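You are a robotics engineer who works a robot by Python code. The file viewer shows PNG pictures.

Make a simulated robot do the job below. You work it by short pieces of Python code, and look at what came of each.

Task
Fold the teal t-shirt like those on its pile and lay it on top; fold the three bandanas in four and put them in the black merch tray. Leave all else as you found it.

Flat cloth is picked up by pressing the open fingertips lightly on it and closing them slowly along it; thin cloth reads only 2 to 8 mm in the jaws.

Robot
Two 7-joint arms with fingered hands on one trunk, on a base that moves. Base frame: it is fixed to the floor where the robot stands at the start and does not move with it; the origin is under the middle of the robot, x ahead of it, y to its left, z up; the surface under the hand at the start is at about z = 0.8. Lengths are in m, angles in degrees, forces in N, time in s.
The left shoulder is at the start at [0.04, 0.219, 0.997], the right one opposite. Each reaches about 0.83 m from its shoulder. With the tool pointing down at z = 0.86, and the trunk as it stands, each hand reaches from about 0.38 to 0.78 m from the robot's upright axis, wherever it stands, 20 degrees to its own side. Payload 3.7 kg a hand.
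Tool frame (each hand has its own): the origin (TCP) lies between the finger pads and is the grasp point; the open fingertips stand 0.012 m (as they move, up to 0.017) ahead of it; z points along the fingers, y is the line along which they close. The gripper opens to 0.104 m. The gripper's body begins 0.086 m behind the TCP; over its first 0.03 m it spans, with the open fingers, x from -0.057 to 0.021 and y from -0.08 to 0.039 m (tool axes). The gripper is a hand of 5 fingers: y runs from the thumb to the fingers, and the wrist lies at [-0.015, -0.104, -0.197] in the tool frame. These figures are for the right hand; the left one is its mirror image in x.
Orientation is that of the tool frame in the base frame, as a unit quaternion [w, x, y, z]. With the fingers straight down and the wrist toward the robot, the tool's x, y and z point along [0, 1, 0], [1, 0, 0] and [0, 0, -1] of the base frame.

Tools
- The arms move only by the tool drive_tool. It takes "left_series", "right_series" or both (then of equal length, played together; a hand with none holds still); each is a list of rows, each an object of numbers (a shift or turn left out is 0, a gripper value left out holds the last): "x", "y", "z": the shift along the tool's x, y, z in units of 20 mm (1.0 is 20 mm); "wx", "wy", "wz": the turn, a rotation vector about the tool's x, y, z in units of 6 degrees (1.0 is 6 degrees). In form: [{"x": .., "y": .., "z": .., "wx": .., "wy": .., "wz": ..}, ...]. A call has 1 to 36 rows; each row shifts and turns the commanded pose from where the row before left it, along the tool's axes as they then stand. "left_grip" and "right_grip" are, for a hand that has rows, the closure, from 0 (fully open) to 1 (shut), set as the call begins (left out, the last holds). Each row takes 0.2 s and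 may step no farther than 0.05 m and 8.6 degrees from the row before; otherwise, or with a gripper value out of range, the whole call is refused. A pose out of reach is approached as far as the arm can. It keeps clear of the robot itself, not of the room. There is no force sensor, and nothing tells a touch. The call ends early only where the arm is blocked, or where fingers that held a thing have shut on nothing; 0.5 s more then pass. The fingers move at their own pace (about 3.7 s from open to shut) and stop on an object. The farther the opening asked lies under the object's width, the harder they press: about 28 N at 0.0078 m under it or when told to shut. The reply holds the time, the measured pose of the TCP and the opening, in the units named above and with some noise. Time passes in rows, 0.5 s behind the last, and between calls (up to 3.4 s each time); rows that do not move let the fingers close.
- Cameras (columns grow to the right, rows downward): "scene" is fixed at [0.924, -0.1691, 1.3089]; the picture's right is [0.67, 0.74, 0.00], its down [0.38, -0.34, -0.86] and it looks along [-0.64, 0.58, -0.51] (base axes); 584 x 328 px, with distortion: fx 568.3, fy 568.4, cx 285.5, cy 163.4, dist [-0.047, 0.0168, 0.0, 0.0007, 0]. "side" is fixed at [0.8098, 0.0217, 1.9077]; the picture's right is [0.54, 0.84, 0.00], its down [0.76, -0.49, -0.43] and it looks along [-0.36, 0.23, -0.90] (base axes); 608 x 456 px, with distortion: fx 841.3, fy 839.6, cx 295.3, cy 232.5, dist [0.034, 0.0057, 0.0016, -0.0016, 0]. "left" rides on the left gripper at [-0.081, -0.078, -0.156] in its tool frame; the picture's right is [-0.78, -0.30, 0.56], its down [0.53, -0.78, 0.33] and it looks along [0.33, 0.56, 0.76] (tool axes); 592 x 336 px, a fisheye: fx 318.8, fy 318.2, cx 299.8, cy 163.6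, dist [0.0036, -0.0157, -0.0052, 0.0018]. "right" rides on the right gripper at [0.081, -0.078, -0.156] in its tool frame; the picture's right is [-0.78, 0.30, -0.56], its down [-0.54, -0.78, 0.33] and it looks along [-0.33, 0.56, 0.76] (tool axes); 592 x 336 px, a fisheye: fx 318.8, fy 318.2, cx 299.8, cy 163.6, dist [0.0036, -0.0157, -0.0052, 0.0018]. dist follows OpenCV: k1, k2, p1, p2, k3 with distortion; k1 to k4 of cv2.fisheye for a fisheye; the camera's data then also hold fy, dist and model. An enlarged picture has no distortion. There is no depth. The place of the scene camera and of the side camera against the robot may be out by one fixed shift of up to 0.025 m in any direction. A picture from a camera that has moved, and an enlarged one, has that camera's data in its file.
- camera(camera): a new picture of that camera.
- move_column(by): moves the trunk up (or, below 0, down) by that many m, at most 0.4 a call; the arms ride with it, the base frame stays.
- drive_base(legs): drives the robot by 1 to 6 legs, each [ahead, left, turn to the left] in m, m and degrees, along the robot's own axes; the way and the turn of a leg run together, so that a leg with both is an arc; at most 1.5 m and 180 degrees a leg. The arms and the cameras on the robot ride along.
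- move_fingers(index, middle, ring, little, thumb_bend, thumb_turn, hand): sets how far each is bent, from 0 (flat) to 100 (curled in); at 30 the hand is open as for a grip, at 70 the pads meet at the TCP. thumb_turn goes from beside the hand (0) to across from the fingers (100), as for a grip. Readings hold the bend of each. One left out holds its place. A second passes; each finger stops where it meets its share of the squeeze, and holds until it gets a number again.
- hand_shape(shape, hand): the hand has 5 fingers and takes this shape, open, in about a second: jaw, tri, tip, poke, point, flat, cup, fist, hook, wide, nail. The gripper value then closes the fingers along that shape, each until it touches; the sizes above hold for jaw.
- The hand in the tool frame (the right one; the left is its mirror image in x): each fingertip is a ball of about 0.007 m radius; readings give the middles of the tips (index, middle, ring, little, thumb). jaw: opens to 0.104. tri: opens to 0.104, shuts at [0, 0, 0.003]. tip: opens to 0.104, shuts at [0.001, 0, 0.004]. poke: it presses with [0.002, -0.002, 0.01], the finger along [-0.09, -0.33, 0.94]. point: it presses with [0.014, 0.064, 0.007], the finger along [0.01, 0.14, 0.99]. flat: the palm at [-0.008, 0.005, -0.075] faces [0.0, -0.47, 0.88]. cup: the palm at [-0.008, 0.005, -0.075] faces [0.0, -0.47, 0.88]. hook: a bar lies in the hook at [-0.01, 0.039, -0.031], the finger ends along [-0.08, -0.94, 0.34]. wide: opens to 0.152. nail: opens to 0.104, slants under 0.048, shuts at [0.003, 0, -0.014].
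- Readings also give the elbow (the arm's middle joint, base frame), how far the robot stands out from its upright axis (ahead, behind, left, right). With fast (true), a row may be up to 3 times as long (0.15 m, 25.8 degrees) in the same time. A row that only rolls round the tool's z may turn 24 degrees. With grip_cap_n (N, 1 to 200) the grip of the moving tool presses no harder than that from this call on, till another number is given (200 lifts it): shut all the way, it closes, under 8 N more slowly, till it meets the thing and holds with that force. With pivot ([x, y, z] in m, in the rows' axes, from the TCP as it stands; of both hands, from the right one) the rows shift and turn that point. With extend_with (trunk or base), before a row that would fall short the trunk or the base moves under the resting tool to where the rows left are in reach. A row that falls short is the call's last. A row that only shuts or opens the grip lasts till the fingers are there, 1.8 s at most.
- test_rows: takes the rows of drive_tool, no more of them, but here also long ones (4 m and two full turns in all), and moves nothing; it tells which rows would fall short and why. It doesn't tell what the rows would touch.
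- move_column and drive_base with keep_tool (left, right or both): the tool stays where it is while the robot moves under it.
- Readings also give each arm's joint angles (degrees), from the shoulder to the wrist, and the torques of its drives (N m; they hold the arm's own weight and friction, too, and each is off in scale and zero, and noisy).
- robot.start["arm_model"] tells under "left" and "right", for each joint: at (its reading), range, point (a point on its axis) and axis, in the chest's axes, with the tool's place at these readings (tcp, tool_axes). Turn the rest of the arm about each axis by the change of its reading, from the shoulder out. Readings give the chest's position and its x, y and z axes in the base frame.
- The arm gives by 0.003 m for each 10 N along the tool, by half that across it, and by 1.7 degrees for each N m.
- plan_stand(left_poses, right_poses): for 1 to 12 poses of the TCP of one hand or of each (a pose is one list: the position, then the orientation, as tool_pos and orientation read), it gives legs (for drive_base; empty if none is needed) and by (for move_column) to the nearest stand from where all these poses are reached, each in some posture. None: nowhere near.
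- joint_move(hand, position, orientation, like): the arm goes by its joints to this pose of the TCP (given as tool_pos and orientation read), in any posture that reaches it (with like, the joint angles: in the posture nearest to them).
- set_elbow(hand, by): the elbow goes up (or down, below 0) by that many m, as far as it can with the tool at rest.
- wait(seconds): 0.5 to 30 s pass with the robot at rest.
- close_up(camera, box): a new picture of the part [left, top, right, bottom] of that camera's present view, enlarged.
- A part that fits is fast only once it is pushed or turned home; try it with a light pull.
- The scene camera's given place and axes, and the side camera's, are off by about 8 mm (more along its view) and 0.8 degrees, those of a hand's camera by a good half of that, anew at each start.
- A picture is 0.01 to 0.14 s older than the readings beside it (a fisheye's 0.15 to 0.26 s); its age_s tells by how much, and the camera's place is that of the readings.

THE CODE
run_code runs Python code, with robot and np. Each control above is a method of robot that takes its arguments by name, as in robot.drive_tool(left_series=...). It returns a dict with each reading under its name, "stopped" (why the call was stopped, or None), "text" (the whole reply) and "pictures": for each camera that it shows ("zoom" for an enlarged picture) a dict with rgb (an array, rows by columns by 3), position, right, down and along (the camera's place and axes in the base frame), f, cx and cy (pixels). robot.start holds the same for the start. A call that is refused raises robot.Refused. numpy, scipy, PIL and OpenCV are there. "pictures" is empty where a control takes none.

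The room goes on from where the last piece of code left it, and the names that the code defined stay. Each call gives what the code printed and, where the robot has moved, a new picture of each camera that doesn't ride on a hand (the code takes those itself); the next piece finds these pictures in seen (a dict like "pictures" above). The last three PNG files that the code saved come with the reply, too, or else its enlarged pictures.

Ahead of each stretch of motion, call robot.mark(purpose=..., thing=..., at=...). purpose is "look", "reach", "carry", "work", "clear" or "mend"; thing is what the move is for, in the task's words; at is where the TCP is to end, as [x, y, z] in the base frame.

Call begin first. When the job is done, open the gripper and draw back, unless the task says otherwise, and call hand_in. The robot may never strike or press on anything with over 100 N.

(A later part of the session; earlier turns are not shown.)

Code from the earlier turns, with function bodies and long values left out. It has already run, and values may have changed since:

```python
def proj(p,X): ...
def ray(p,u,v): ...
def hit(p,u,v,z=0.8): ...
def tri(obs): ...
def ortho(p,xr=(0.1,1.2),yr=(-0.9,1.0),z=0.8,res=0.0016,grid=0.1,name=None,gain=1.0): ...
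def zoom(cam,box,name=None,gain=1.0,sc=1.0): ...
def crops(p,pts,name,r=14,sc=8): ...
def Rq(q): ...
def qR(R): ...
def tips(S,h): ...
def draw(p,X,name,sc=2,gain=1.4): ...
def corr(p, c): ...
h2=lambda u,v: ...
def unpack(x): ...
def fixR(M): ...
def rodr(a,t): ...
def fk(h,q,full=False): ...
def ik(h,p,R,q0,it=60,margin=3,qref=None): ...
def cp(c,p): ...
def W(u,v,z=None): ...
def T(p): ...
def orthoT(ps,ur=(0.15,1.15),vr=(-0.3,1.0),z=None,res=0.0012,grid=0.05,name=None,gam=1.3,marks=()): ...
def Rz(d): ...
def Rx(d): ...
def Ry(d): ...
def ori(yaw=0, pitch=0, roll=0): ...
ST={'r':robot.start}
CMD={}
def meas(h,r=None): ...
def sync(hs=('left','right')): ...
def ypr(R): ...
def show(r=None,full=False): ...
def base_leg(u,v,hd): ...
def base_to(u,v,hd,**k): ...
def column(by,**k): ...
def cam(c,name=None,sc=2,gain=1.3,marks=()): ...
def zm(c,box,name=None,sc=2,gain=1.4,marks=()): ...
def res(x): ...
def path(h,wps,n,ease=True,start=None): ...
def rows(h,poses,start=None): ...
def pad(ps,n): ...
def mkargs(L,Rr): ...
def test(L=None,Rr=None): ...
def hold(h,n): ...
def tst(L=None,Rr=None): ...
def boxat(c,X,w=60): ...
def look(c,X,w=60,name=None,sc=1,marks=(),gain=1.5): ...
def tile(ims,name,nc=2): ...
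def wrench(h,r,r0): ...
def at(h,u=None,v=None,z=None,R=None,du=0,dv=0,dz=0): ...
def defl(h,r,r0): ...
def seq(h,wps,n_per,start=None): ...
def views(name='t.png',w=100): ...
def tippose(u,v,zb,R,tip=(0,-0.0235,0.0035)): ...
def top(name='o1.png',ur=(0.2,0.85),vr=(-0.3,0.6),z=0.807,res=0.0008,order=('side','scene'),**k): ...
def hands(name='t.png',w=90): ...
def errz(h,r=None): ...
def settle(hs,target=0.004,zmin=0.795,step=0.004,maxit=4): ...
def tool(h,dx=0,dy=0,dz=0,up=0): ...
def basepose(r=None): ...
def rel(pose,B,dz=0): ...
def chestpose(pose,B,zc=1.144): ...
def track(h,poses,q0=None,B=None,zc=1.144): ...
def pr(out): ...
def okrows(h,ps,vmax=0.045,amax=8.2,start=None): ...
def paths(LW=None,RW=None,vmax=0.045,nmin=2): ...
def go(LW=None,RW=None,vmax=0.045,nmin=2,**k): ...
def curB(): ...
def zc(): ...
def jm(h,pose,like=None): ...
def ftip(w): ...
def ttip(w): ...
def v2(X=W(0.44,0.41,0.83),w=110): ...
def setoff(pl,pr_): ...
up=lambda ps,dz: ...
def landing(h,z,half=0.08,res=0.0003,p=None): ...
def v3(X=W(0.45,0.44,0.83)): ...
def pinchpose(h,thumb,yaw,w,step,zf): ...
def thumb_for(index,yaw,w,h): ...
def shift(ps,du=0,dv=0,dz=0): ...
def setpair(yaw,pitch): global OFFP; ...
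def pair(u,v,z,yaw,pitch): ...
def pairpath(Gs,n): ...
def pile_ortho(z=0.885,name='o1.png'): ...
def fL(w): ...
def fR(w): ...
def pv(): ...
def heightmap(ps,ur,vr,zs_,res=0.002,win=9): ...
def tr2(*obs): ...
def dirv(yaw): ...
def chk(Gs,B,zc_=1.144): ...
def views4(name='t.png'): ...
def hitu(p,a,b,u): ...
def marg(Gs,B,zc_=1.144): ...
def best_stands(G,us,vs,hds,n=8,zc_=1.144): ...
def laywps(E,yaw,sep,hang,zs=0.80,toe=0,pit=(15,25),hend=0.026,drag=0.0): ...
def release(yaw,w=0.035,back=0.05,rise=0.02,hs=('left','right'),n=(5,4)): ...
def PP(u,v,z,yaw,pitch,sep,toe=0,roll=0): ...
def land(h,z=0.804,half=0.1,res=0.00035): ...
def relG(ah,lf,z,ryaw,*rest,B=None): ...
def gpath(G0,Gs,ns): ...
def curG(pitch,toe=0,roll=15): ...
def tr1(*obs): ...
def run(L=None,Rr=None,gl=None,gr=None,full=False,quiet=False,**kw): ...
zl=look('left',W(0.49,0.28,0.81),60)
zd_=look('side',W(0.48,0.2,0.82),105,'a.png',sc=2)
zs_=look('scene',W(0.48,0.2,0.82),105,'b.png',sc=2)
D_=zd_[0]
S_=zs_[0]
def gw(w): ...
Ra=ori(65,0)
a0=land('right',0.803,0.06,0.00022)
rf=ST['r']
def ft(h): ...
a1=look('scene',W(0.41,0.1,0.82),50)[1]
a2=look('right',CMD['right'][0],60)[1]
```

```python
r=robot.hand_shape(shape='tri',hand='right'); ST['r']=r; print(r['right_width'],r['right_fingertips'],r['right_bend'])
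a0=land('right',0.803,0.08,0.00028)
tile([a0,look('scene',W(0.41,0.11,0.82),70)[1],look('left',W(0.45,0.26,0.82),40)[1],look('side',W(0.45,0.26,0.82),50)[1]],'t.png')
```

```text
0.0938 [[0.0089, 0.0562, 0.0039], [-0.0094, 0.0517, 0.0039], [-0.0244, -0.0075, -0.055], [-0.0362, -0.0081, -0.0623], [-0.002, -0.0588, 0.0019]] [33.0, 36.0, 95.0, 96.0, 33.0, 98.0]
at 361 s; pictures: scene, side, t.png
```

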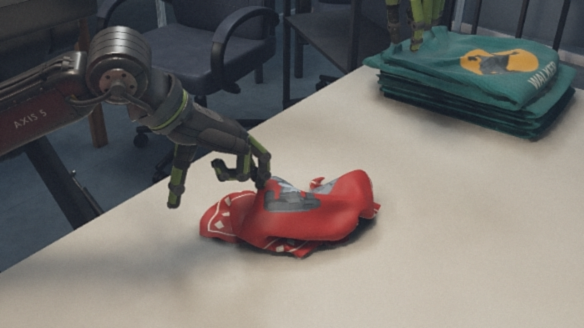

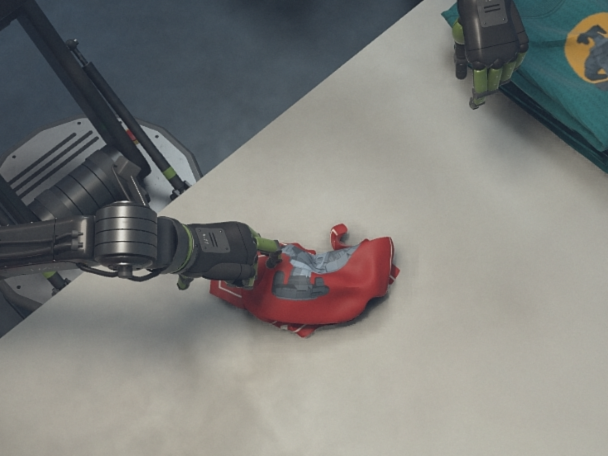

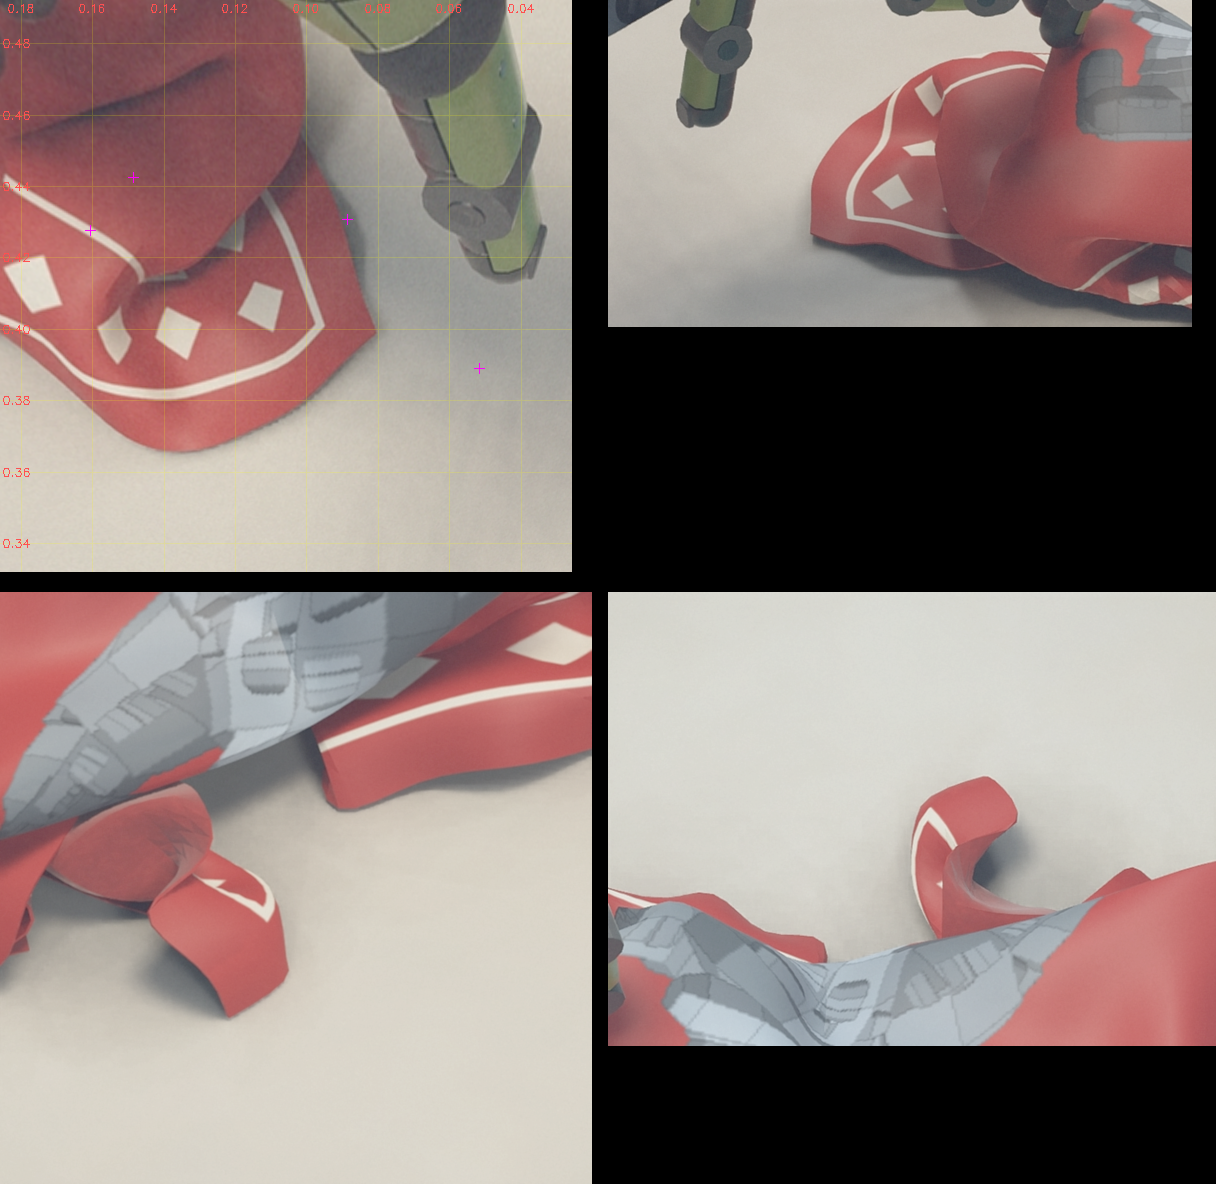

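```python
Ra=ori(94,0)
L=path('right',[at('right',0.394,0.118,0.872,ori(85,0)),at('right',0.3955,0.120,0.85,Ra)],9); t=tst(None,L); assert 'short' not in t['text']
run(None,L,gr=gw(0.047),grip_cap_n=14); ft('right'); rf=ST['r']
run(None,path('right',[at('right',z=0.8075)],4),quiet=True); print(errz('right'),wrench('right',ST['r'],rf))
a0=look('right',CMD['right'][0],80)[1]
run(None,hold('right',8),gr=1,quiet=True); print(ST['r']['right_fingertips'])
a1=look('scene',W(0.40,0.11,0.82),50)[1]; a2=look('right',CMD['right'][0],60)[1]
run(None,path('right',[at('right',z=0.87)],4)); print(ST['r']['right_fingertips'])
tile([a0,a2,a1,look('scene',W(0.40,0.11,0.85),60)[1]],'t.png')
```

```text
['every row is in reach']
t 362.8 stop None base uv [-0.1322  0.1302] hd 1.3 chest z 1.1434
  left [0.4797 0.4705 0.9892] [-29.7   5.1  -0.4] w 0.035 tipz [0.9802 1.0282 1.0356 1.0428 0.9771] err [-0.3  0.5 -0.8]
  right [0.3966 0.12   0.8494] [94.1 -0.2  0. ] w 0.0465 tipz [0.8389 0.8393 0.8974 0.9047 0.8388] err [ 1.1  0.  -0.6]
right index [0.009  0.0308 0.0034] thumb [-0.0003 -0.0308  0.0037] w 0.0465
0.0044999999999998375 [-0.2 -1.4 10.5]
[[0.0076, 0.0019, 0.0033], [-0.008, 0.0061, 0.0039], [-0.0253, -0.0051, -0.0653], [-0.0366, -0.005, -0.0701], [-0.0019, -0.0094, 0.0031]]
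t 369.0 stop None base uv [-0.1322  0.1303] hd 1.3 chest z 1.1435
  left [0.4798 0.4706 0.9894] [-29.7   5.1  -0.4] w 0.035 tipz [0.9804 1.0284 1.0358 1.043  0.9773] err [-0.2  0.6 -0.6]
  right [0.3963 0.12   0.8701] [94.1 -0.2  0. ] w 0.0 tipz [0.8595 0.8592 0.9284 0.9332 0.8597] err [ 0.8 -0.   0.1]
[[0.0077, 0.0027, 0.0036], [-0.008, 0.0061, 0.0039], [-0.0253, -0.0051, -0.0653], [-0.0366, -0.005, -0.0701], [-0.0004, -0.0089, 0.0034]]
at 369 s; pictures: scene, side, t.png
```

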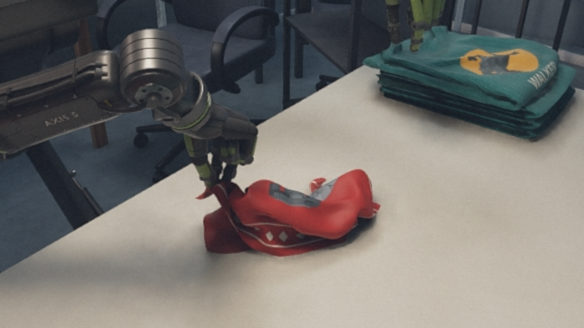

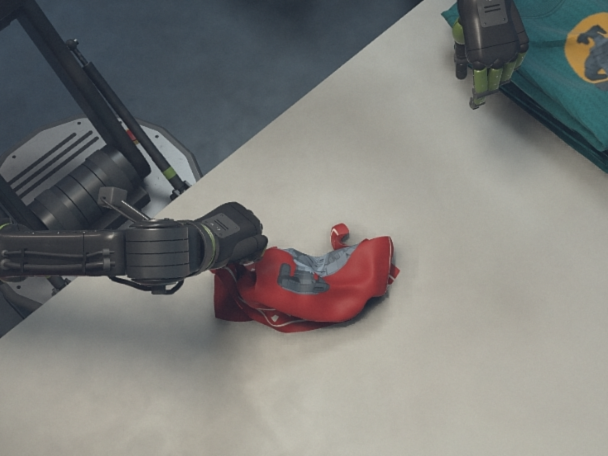

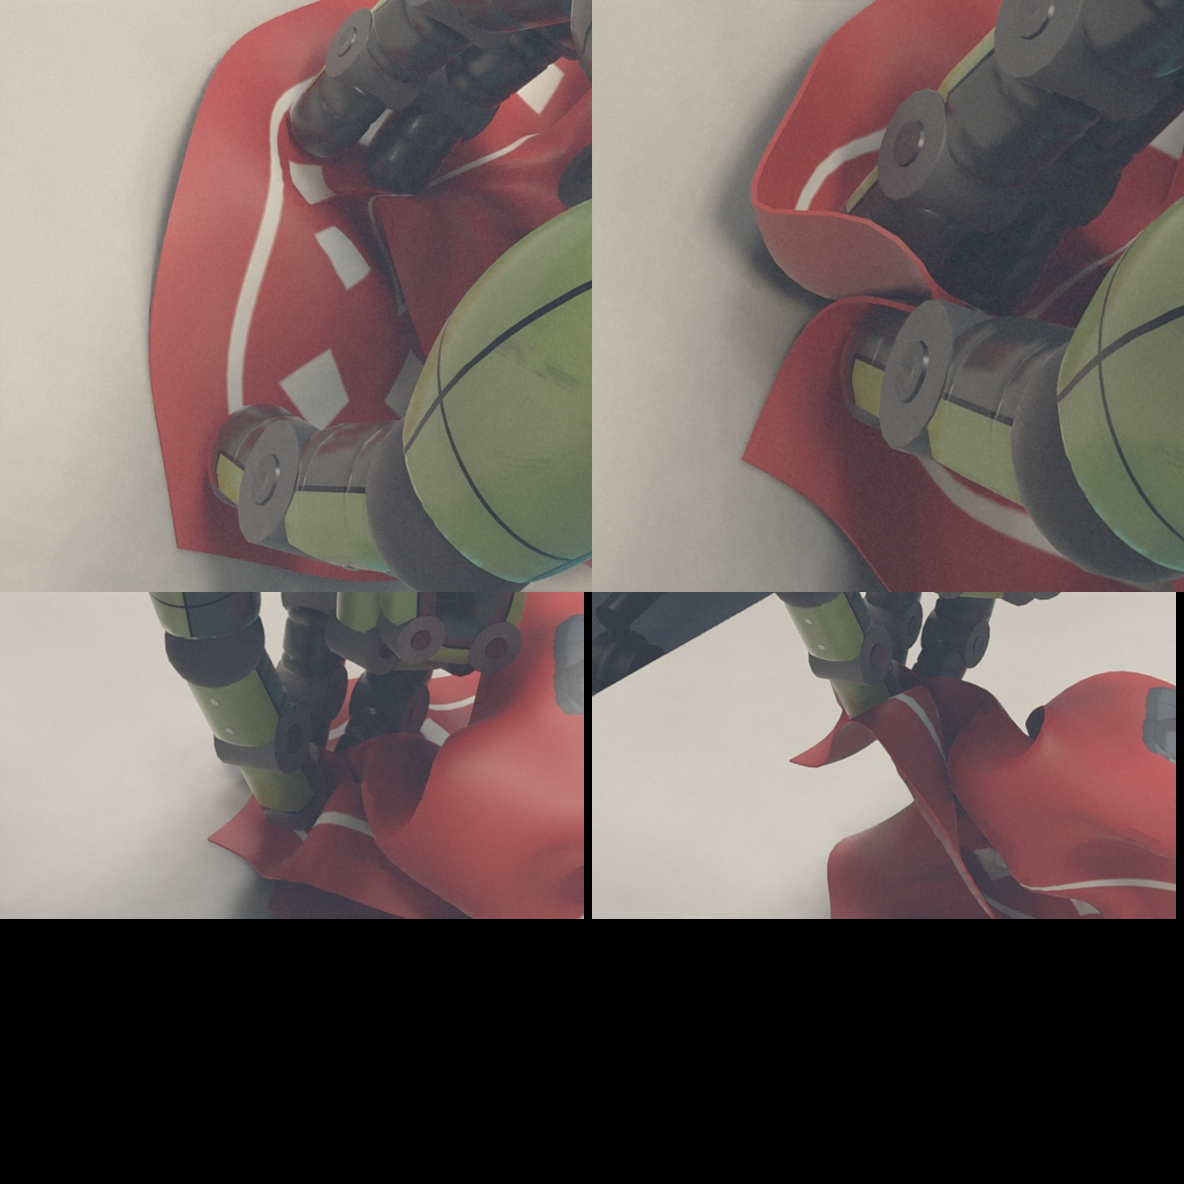

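```python
robot.mark(purpose='mend',thing='red bandana (lift by the corner to unravel it)',at=list(W(0.46,0.15,1.12)))
go(None,[at('right',0.42,0.14,1.0,ori(80,5)),at('right',0.46,0.15,1.12,ori(65,15))],vmax=0.035)
print(ST['r']['right_fingertips'])
tile([look('side',W(0.45,0.17,0.88),150)[1],look('scene',W(0.45,0.17,0.9),170)[1],look('left',W(0.45,0.17,0.9),110)[1],look('right',W(0.45,0.17,0.88),120)[1]],'t.png')
```

```text
t 371.4 stop None base uv [-0.1322  0.1302] hd 1.3 chest z 1.143
  left [0.4797 0.4705 0.9893] [-29.7   5.1  -0.4] w 0.035 tipz [0.9803 1.0283 1.0357 1.0429 0.9772] err [-0.3  0.5 -0.7]
  right [0.4605 0.1501 1.1199] [65.1 15.   0.1] w 0.0 tipz [1.1101 1.1105 1.1746 1.1792 1.1073] err [ 0.5  0.1 -0.1]
[[0.0077, 0.0027, 0.0036], [-0.0064, 0.0064, 0.0042], [-0.0253, -0.0051, -0.0653], [-0.0366, -0.005, -0.0701], [-0.0004, -0.0089, 0.0034]]
at 372 s; pictures: scene, side, t.png
```

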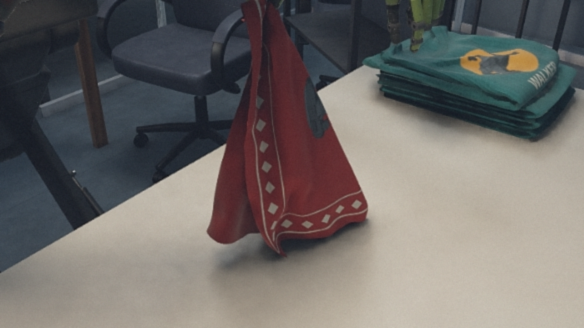

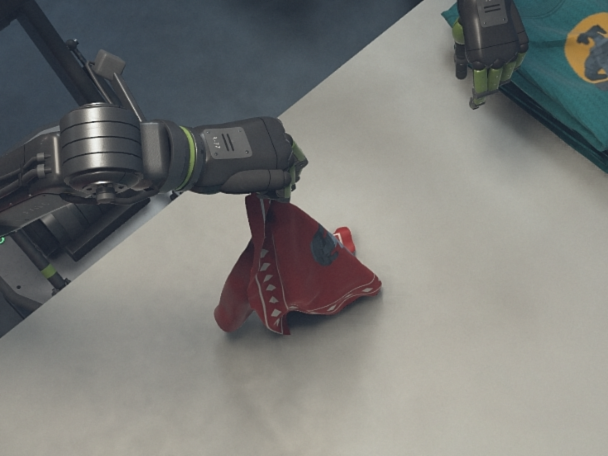

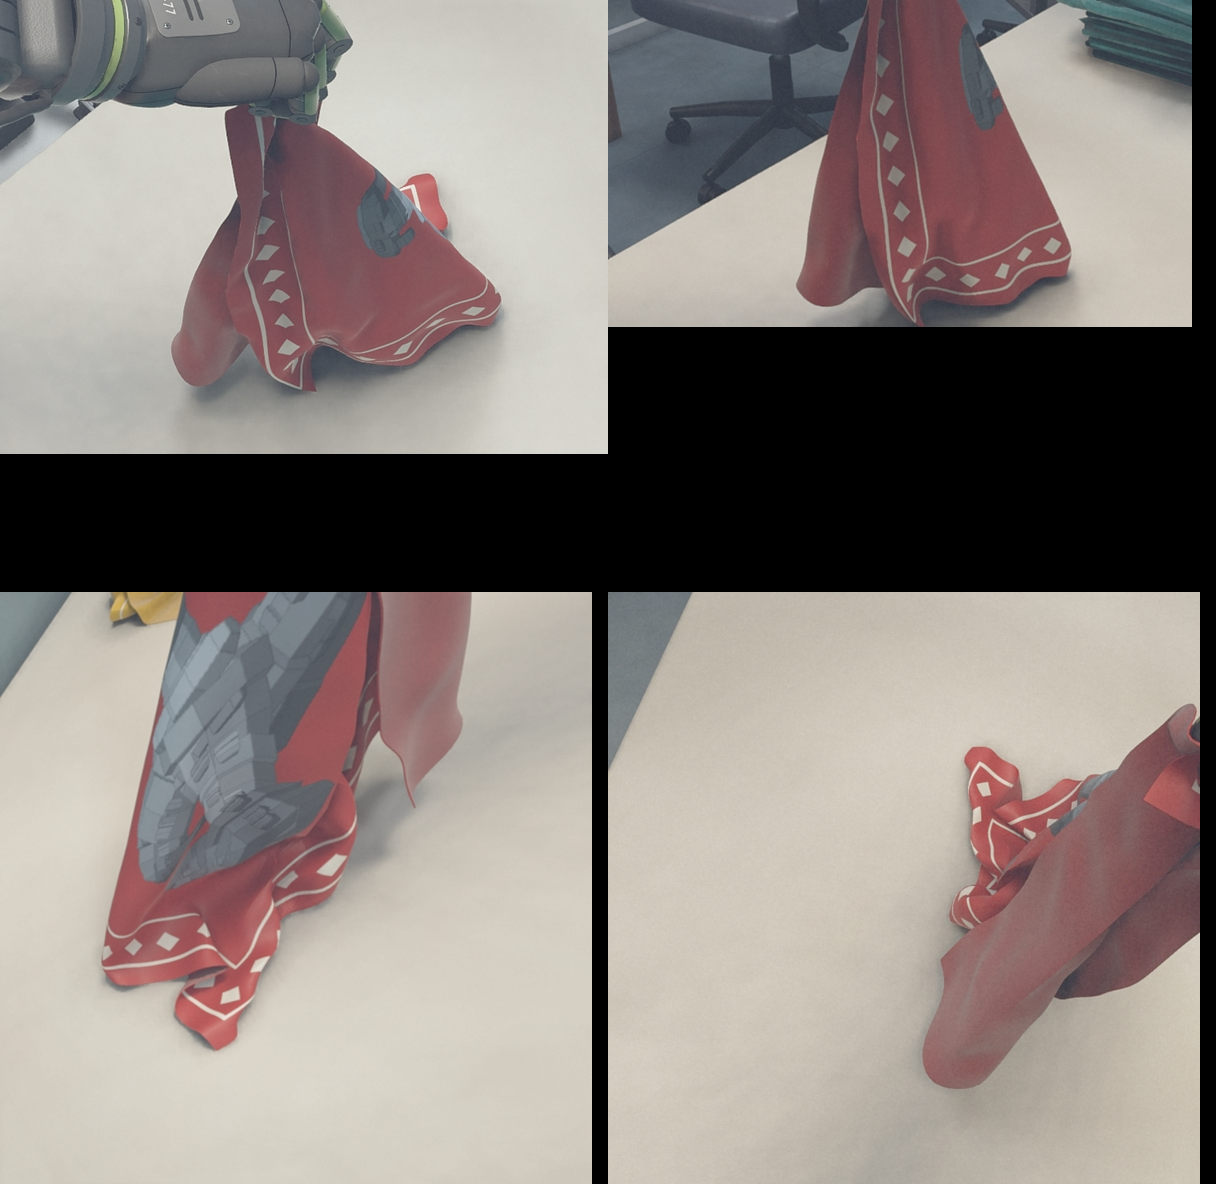

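```python
robot.mark(purpose='mend',thing='red bandana (draw it out on the table)',at=list(W(0.49,-0.24,0.90)))
go([at('left',0.42,0.40,1.0,ori(-40,5))],[at('right',0.475,0.0,1.04,ori(68,10)),at('right',0.49,-0.24,0.90,ori(70,5))],vmax=0.035)
zd_=look('side',W(0.45,0.1,0.81),170); zs_=look('scene',W(0.45,0.12,0.82),170); zl=look('left',W(0.42,0.12,0.81),100)
tile([zd_[1],zs_[1],zl[1]],'t.png')
orthoT([zd_[0],cam('side')],(0.25,0.68),(-0.22,0.32),z=0.805,res=0.0006,grid=0.05,name='o1.png');
```

```text
['right hand would fall short: row 17 (row 17: the arm is stretched; short by 0.006 m and 0.0 degrees; the last pose is in reach with the trunk moved by -0.05 m; with extend_with the robot looks for a place from which the rows are in reach)']
Traceback (most recent call last):
  File "code152", line 2, in <module>
    go([at('left',0.42,0.40,1.0,ori(-40,5))],[at('right',0.475,0.0,1.04,ori(68,10)),at('right',0.49,-0.24,0.90,ori(70,5))],vmax=0.035)
    ~~^^^^^^^^^^^^^^^^^^^^^^^^^^^^^^^^^^^^^^^^^^^^^^^^^^^^^^^^^^^^^^^^^^^^^^^^^^^^^^^^^^^^^^^^^^^^^^^^^^^^^^^^^^^^^^^^^^^^^^^^^^^^^^^^
  File "code46", line 11, in go
    print([l for l in t['text'].split('\n') if 'fingertips' not in l]); raise RuntimeError('not in reach')
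                                                                        ^^^^^^^^^^^^^^^^^^^^^^^^^^^^^^^^^^
RuntimeError: not in reach
at 373 s; pictures: scene, side
```

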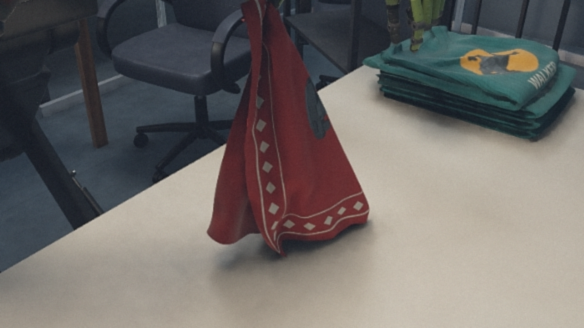

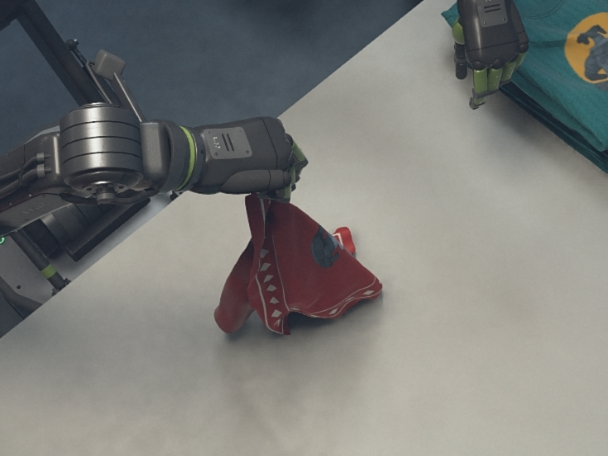

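```python
go([at('left',0.42,0.40,1.0,ori(-40,5))],[at('right',0.47,0.0,1.04,ori(64,10)),at('right',0.475,-0.23,0.90,ori(60,8))],vmax=0.035)
zd_=look('side',W(0.45,0.1,0.81),170); zs_=look('scene',W(0.45,0.12,0.82),170); zl=look('left',W(0.42,0.12,0.81),100)
tile([zd_[1],zs_[1],zl[1]],'t.png')
orthoT([zd_[0],cam('side')],(0.25,0.68),(-0.22,0.32),z=0.805,res=0.0006,grid=0.05,name='o1.png');
```

```text
t 377.9 stop None base uv [-0.1322  0.1302] hd 1.3 chest z 1.1434
  left [0.4206 0.4005 0.9997] [-39.8   4.9  -0.2] w 0.035 tipz [0.9906 1.0387 1.0462 1.0535 0.9876] err [ 0.6  0.5 -0.3]
  right [ 0.4752 -0.2299  0.8991] [59.9  7.9 -0.2] w 0.0 tipz [0.8889 0.8888 0.9561 0.9609 0.8877] err [ 0.2  0.1 -0.9]
at 378 s; pictures: scene, side, t.png, o1.png
```

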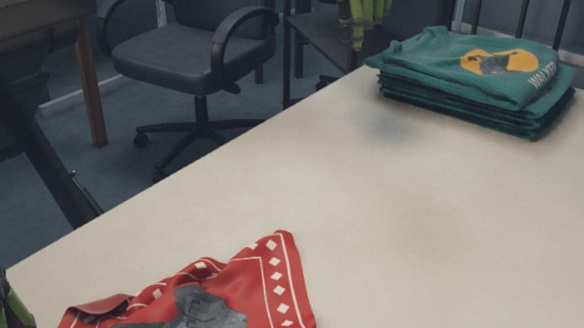

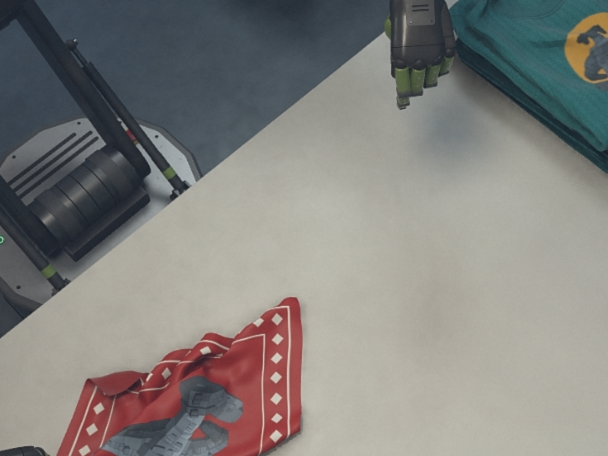

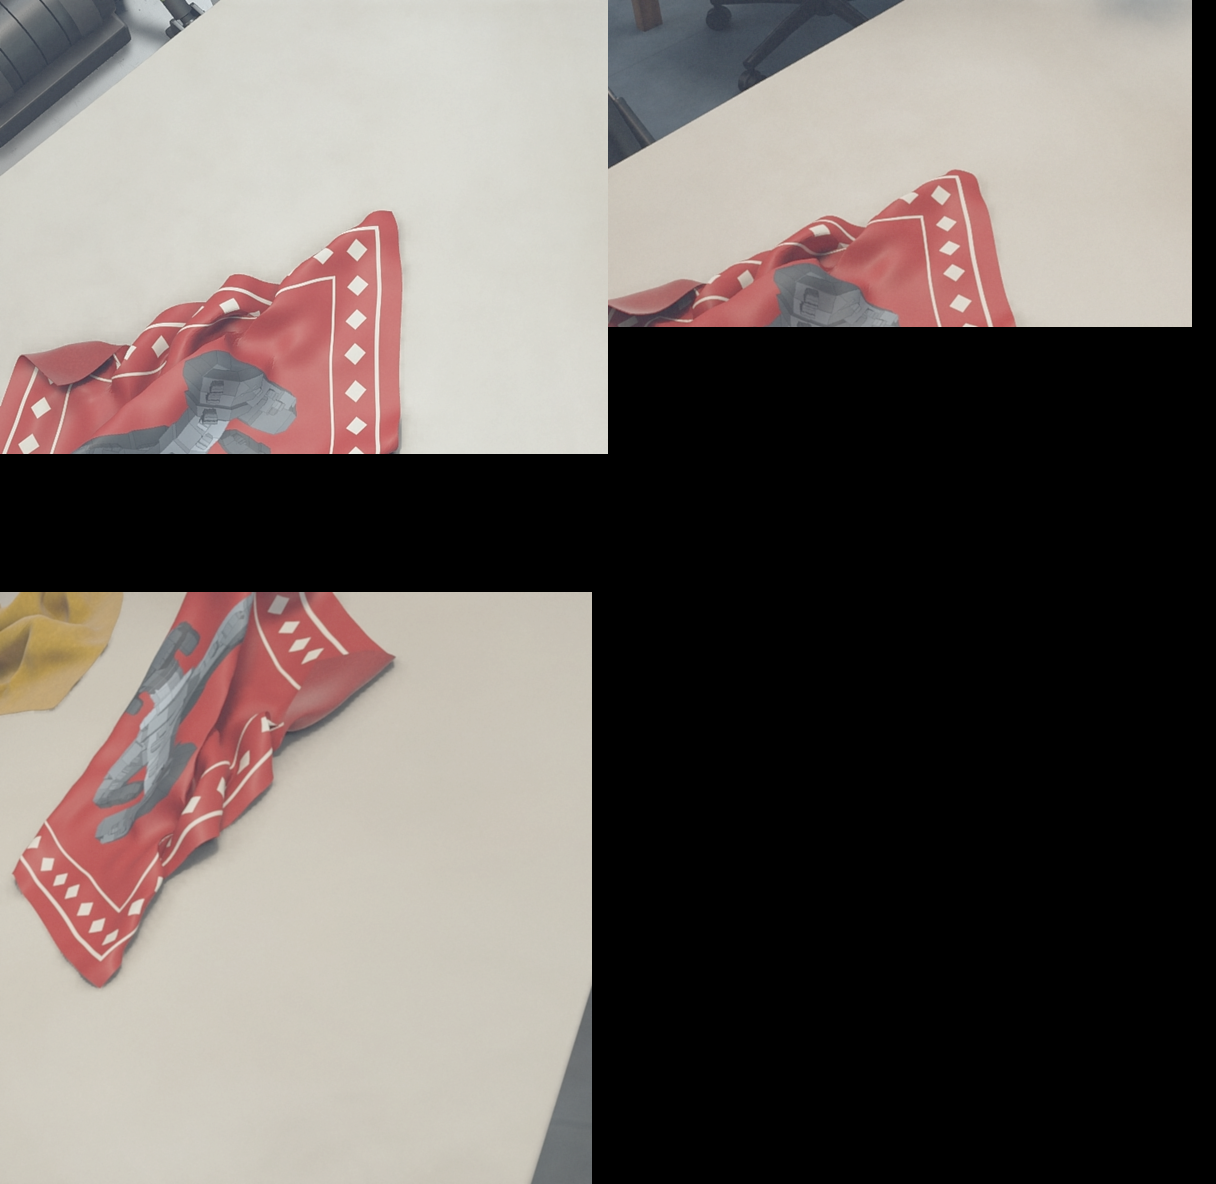

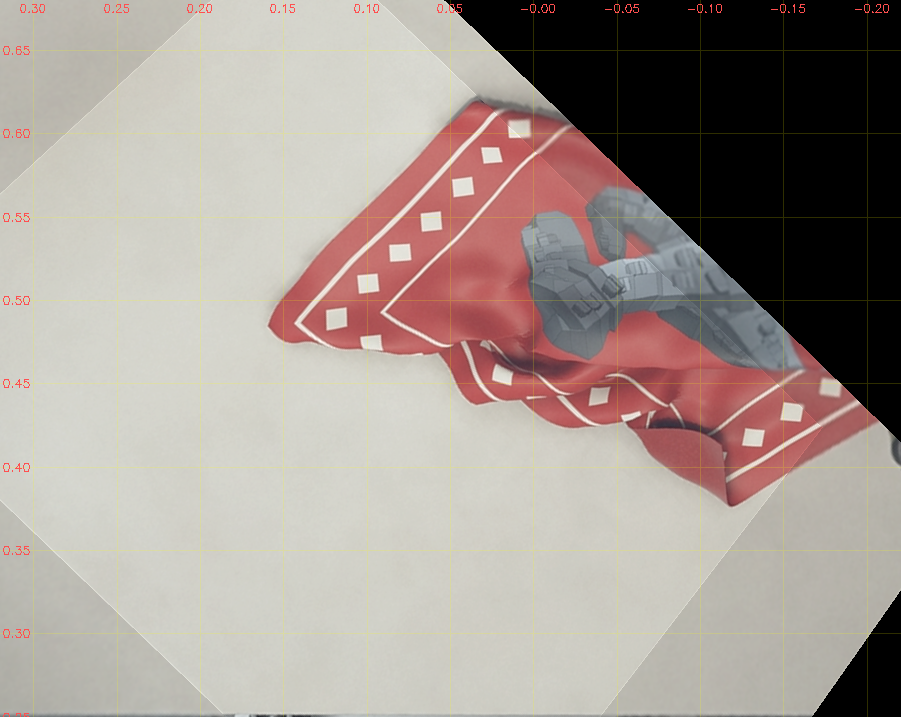

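```python
print(ST['r']['right_fingertips'])
pr_=cam('right','a.png'); pl_=cam('left'); zl=look('left',W(0.47,-0.15,0.84),90,'b.png',sc=2)
```

```text
[[0.0077, 0.0027, 0.0036], [-0.0064, 0.0064, 0.0042], [-0.0253, -0.0051, -0.0653], [-0.0366, -0.005, -0.0701], [-0.0015, -0.0082, 0.0033]]
at 378 s; pictures: a.png, b.png
```

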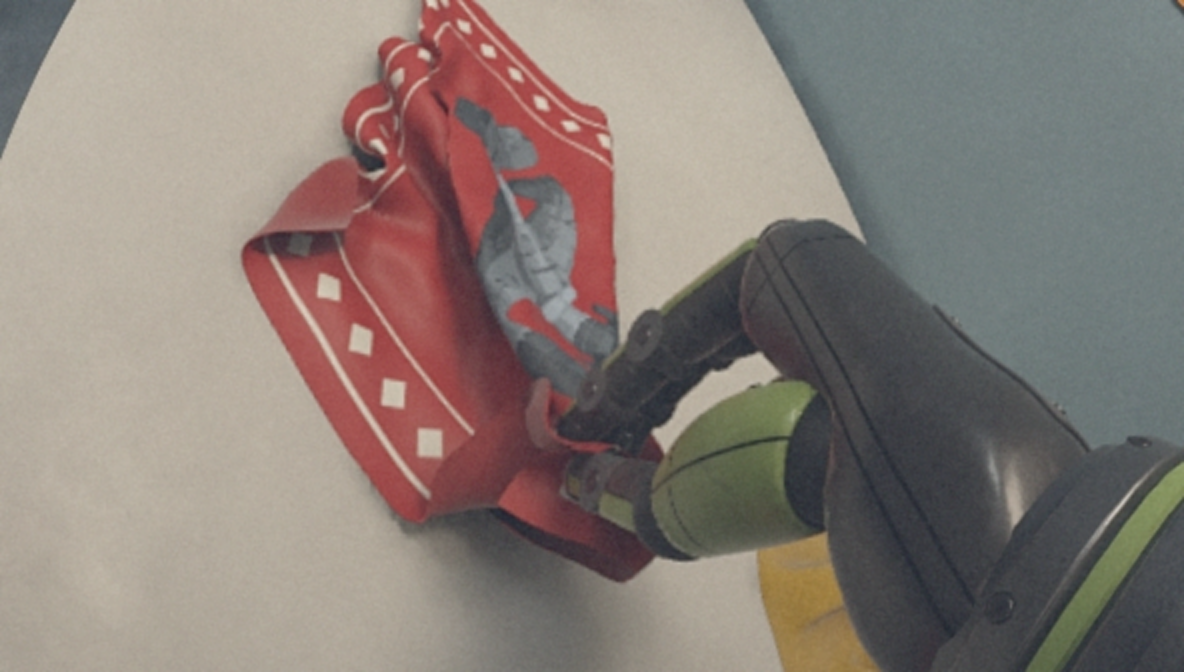

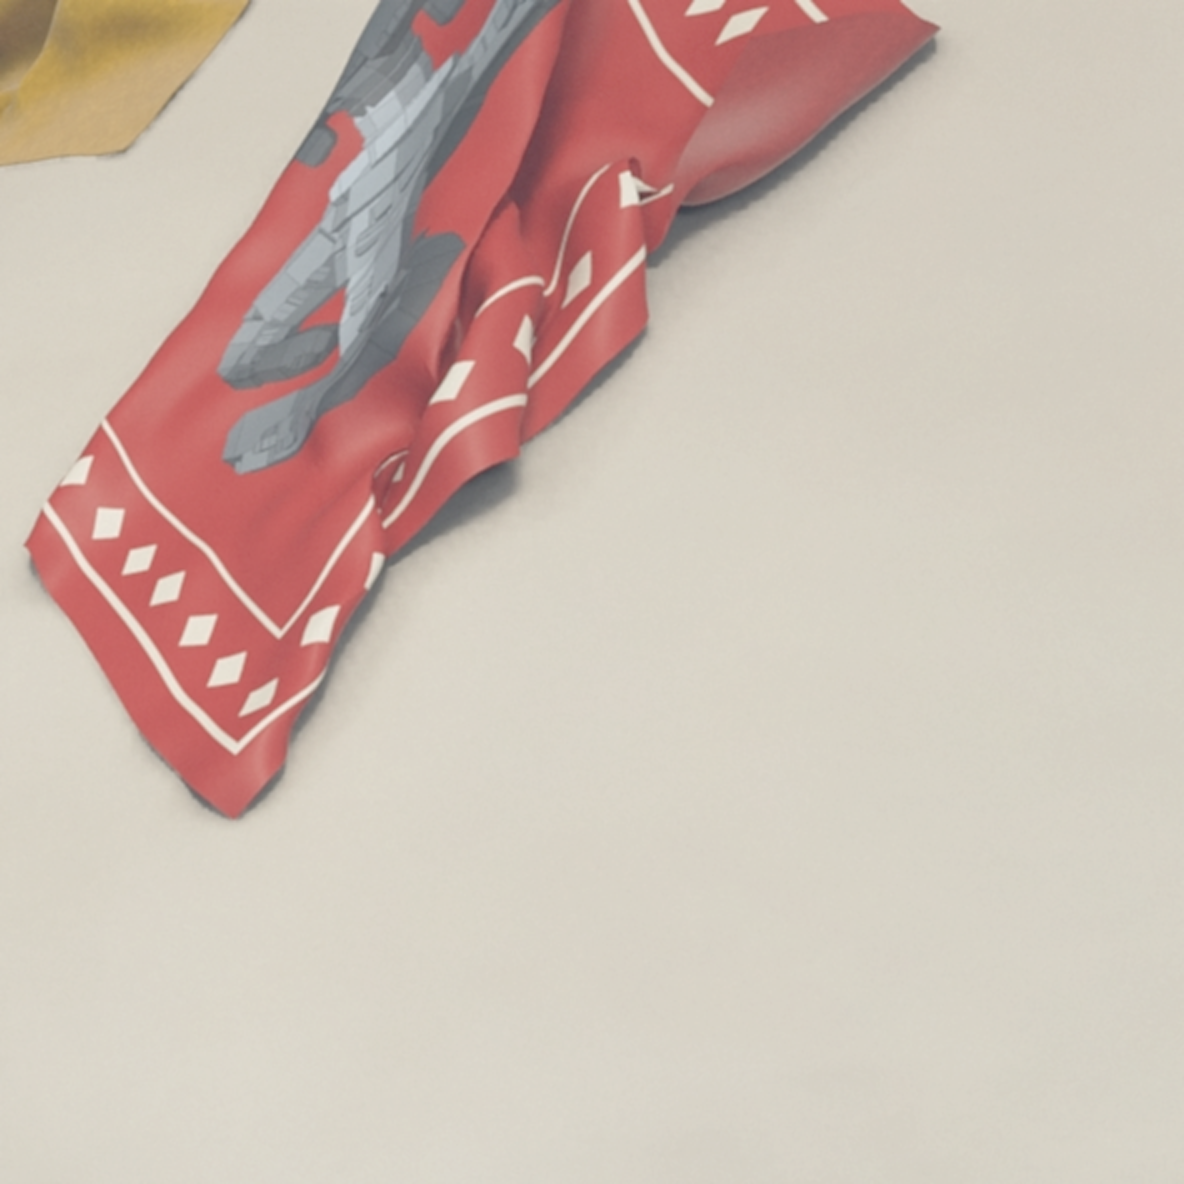

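```python
r=robot.hand_shape(shape='tri',hand='left'); ST['r']=r
robot.mark(purpose='mend',thing='red bandana (take two neighbouring corners)',at=list(W(0.485,0.115,0.86)))
run(path('left',[at('left',0.46,0.27,0.95,ori(-55,0))],7),path('right',[at('right',0.475,-0.255,0.865,ori(58,8))],4)+[at('right',0.475,-0.255,0.865,ori(58,8))]*3,gl=gw(0.052),gr=gw(0.05),quiet=True)
go([at('left',0.485,0.12,0.87,ori(-75,0))],[at('right',0.46,-0.24,0.92,ori(35,0)),at('right',0.40,-0.13,0.92,ori(-15,0)),at('right',0.40,-0.098,0.87,ori(-33,0))])
def land(h,z=0.804,half=0.1,res=0.00035):
    p=look(h,CMD[h][0]-[0,0,0.03],150)[0]; c=T(meas(h)[0]); tp=T(tips(ST['r'],h))
    return orthoT(p,(c[0]-half,c[0]+half),(c[1]-half,c[1]+half),z=z,res=res,grid=0.02,marks=[tp[i] for i in {'tip':(0,4),'tri':(0,1,4)}.get(ST['r'][h+'_shape'],(0,1,2,4))],gam=1.6)
tile([land('left'),land('right'),look('left',W(0.48,0.12,0.81),90)[1],look('right',W(0.40,-0.10,0.81),90)[1]],'t.png')
```

```text
t 384.6 stop None base uv [-0.1322  0.1302] hd 1.3 chest z 1.1423
  left [0.4856 0.1195 0.8703] [-74.8   0.3  -0.1] w 0.0517 tipz [0.8597 0.8595 0.9202 0.9253 0.8594] err [ 0.6 -0.5  0.3]
  right [ 0.4004 -0.0983  0.8691] [-33.3  -0.1   0.1] w 0.0499 tipz [0.8583 0.8585 0.9169 0.9241 0.8591] err [ 0.4 -0.3 -0.9]
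at 385 s; pictures: scene, side, t.png
```

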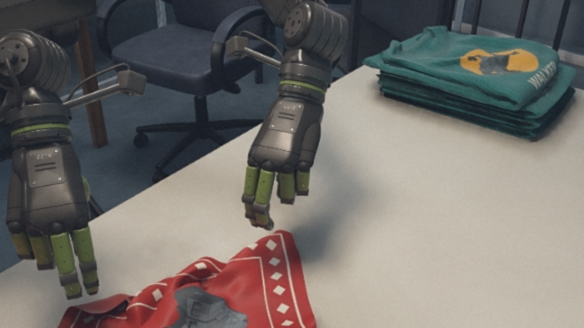

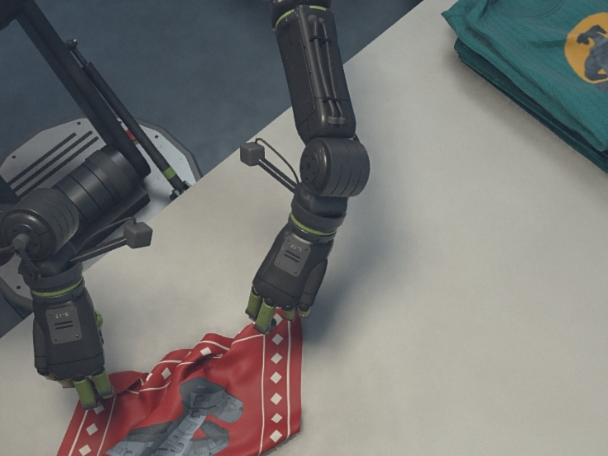

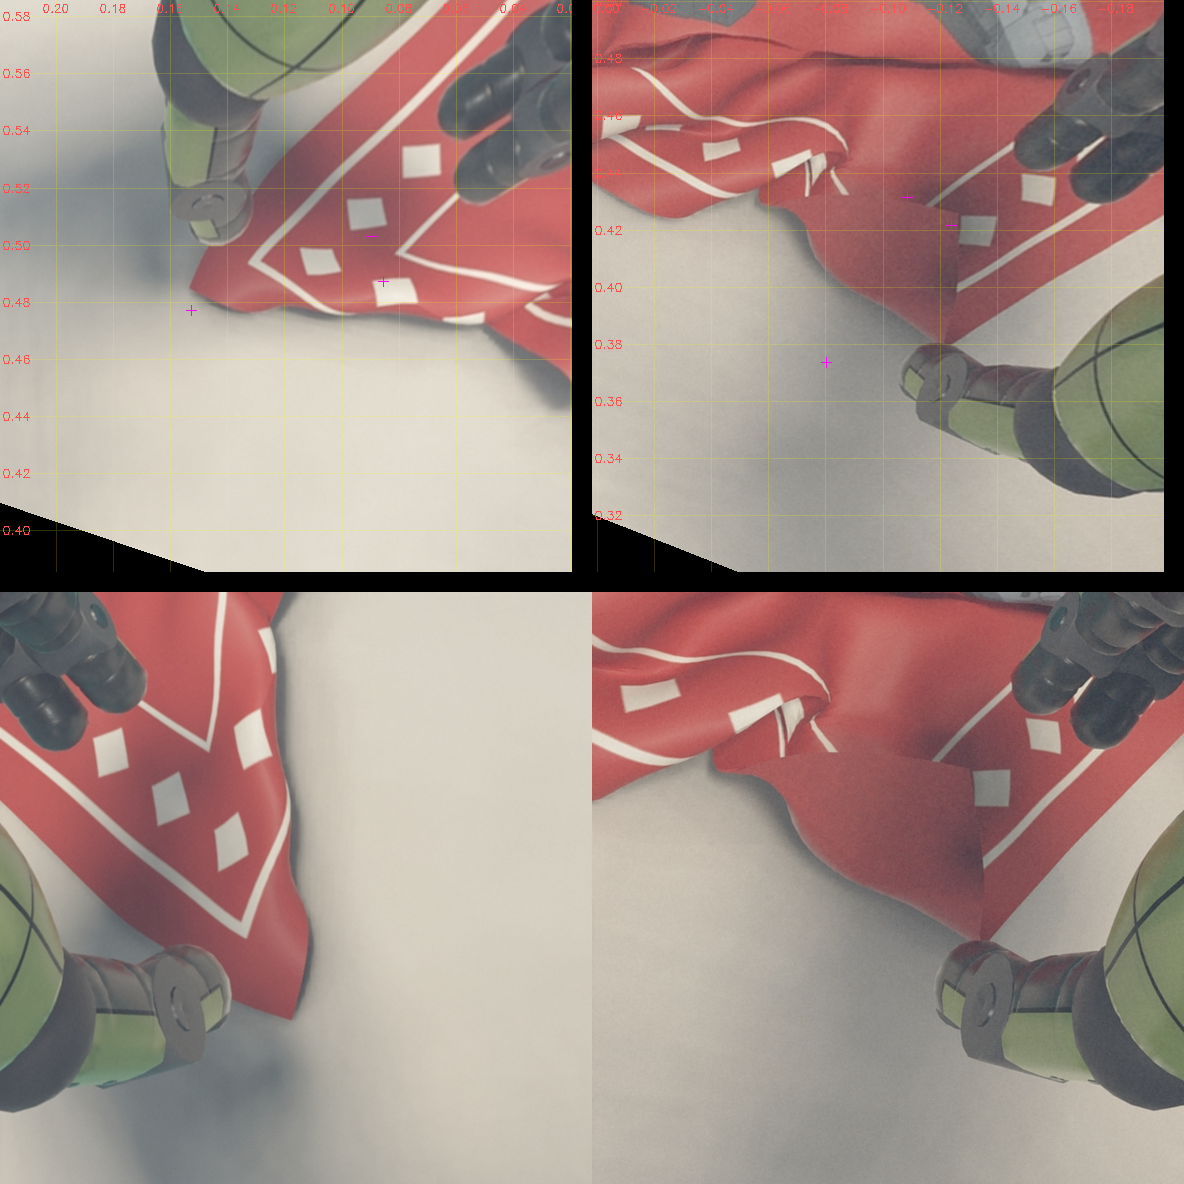

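```python
rf=ST['r']
L=path('left',[at('left',0.500,0.107,0.835),at('left',0.500,0.107,0.814)],6); R=path('right',[at('right',0.415,-0.106,0.835,ori(-44,0)),at('right',0.416,-0.106,0.8075,ori(-44,0))],6)
t=tst(L,R); assert 'short' not in t['text']
run(L,R,quiet=True); settle(['left','right'],target=0.0035)
for h in ('left','right'): print(h,wrench(h,ST['r'],rf))
run(hold('left',9),hold('right',9),gl=1,gr=1,grip_cap_n=14,quiet=True)
run(path('left',[at('left',z=0.88)],4),path('right',[at('right',z=0.875)],4))
print(ST['r']['left_fingertips'],ST['r']['right_fingertips'])
tile([look('left',CMD['left'][0],80)[1],look('right',CMD['right'][0],80)[1],look('scene',CMD['left'][0],70)[1],look('scene',CMD['right'][0],70)[1]],'t.png')
```

```text
['every row is in reach']
t 386.6 stop None base uv [-0.1322  0.1302] hd 1.3 chest z 1.1426
  left [0.4998 0.1059 0.8174] [-74.8   0.5  -0.2] w 0.0522 tipz [0.8069 0.8067 0.8672 0.8723 0.8064] err [-0.2 -1.1  3.4]
  right [ 0.4161 -0.106   0.8098] [-43.8  -0.1   0.2] w 0.0504 tipz [0.7989 0.7992 0.8575 0.8647 0.7998] err [ 0.1 -0.   2.3]
left [1.7 0.  5.7]
right [1.1 0.9 4.8]
t 392.9 stop None base uv [-0.1322  0.1303] hd 1.3 chest z 1.143
  left [0.5005 0.1077 0.88  ] [-74.8  -0.1  -0.3] w 0.0 tipz [0.8697 0.8686 0.9396 0.943  0.8689] err [ 0.5  0.7 -0. ]
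  right [ 0.4165 -0.1061  0.8739] [-44.2   0.1   0.1] w 0.0 tipz [0.864  0.8626 0.9322 0.9374 0.863 ] err [ 0.5 -0.1 -1.1]
[[-0.009, -0.0021, 0.0034], [0.0068, 0.0009, 0.0044], [0.0248, -0.0039, -0.0667], [0.037, -0.0048, -0.0702], [-0.002, -0.008, 0.0041]] [[0.0099, -0.0008, 0.0029], [-0.0072, 0.0009, 0.0043], [-0.025, -0.0051, -0.0653], [-0.0369, -0.007, -0.0706], [0.0, -0.0118, 0.0039]]
at 393 s; pictures: scene, side, t.png
```

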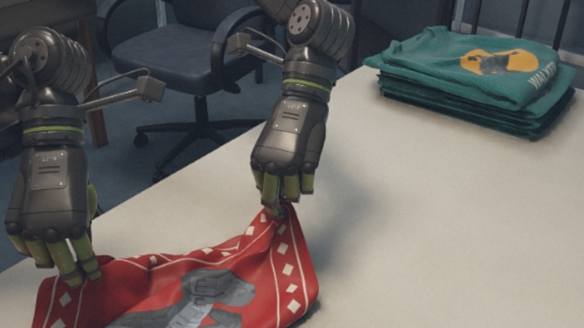

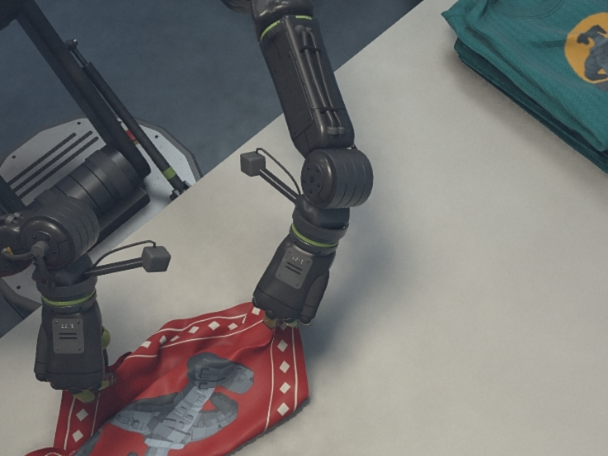

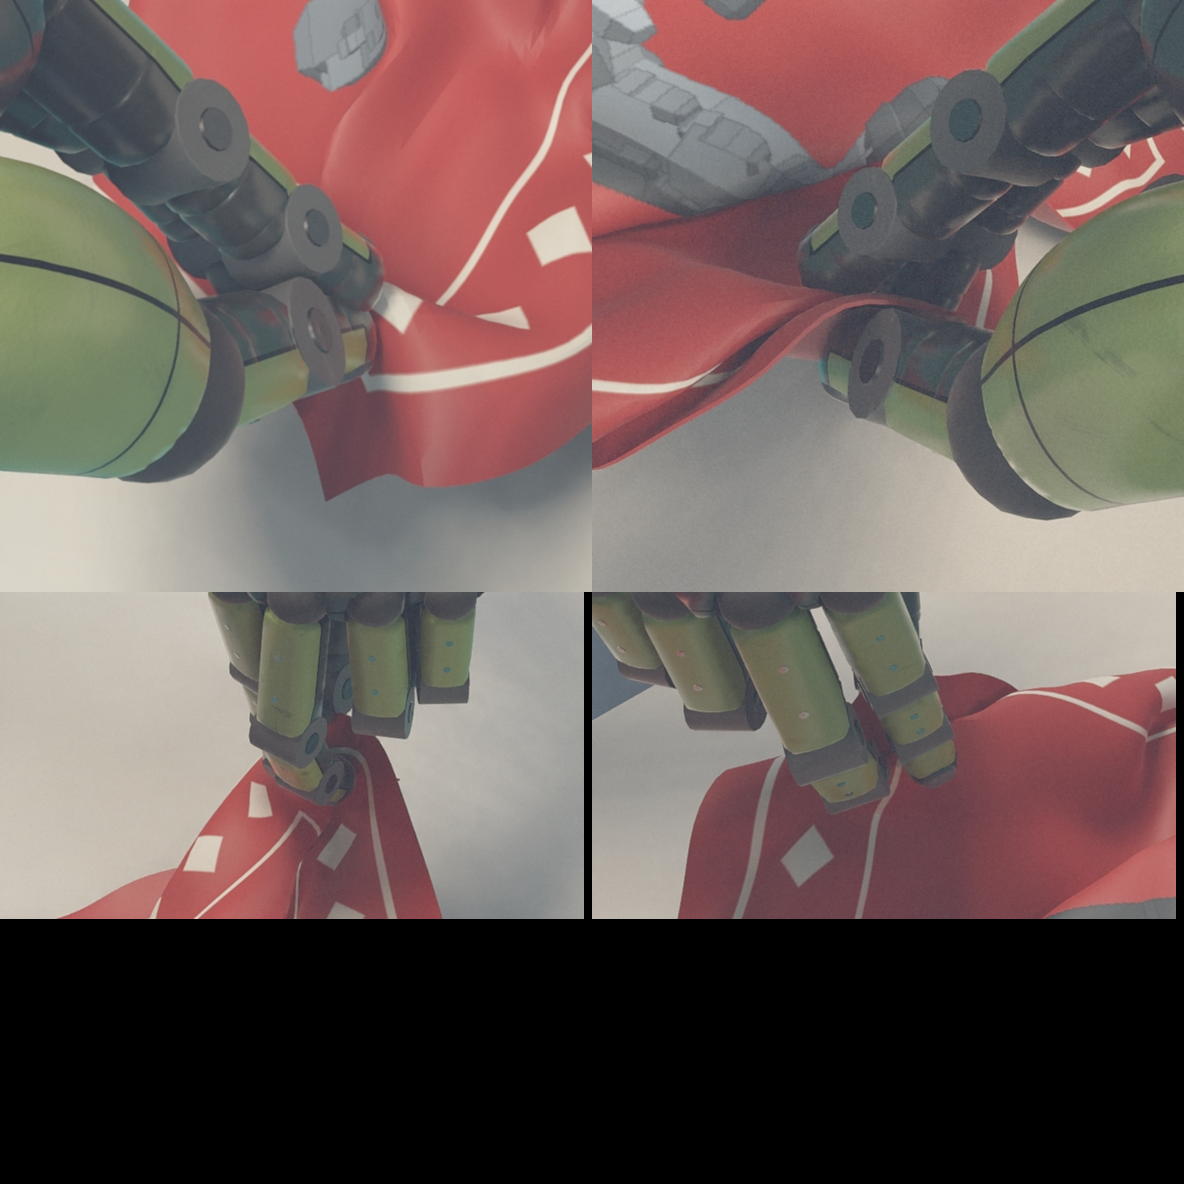

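```python
robot.mark(purpose='mend',thing='red bandana (hang it open)',at=list(W(0.56,0.265,1.2)))
go([at('left',0.53,0.19,1.03,ori(-55,10)),at('left',0.56,0.265,1.203,ori(-30,25))],[at('right',0.49,-0.065,1.025,ori(-20,10)),at('right',0.56,-0.025,1.197,ori(5,25))],vmax=0.035)
robot.wait(seconds=0.5)
Xc=W(0.56,0.12,1.0)
tile([look('side',Xc,200)[1],draw(cam('scene'),[],None,1),draw(cam('left'),[],None,1),draw(cam('right'),[],None,1)],'t.png')
```

```text
t 396.3 stop None base uv [-0.1322  0.1303] hd 1.3 chest z 1.1428
  left [0.5592 0.2675 1.2029] [-29.6  25.1  -0.4] w 0.0 tipz [1.192  1.1912 1.2545 1.2572 1.1888] err [-0.8  2.5 -0.1]
  right [ 0.5603 -0.0249  1.1969] [ 5.2 25.  -0. ] w 0.0 tipz [1.1869 1.1864 1.2469 1.2509 1.1813] err [ 0.3  0.1 -0.1]
at 398 s; pictures: scene, side, t.png
```

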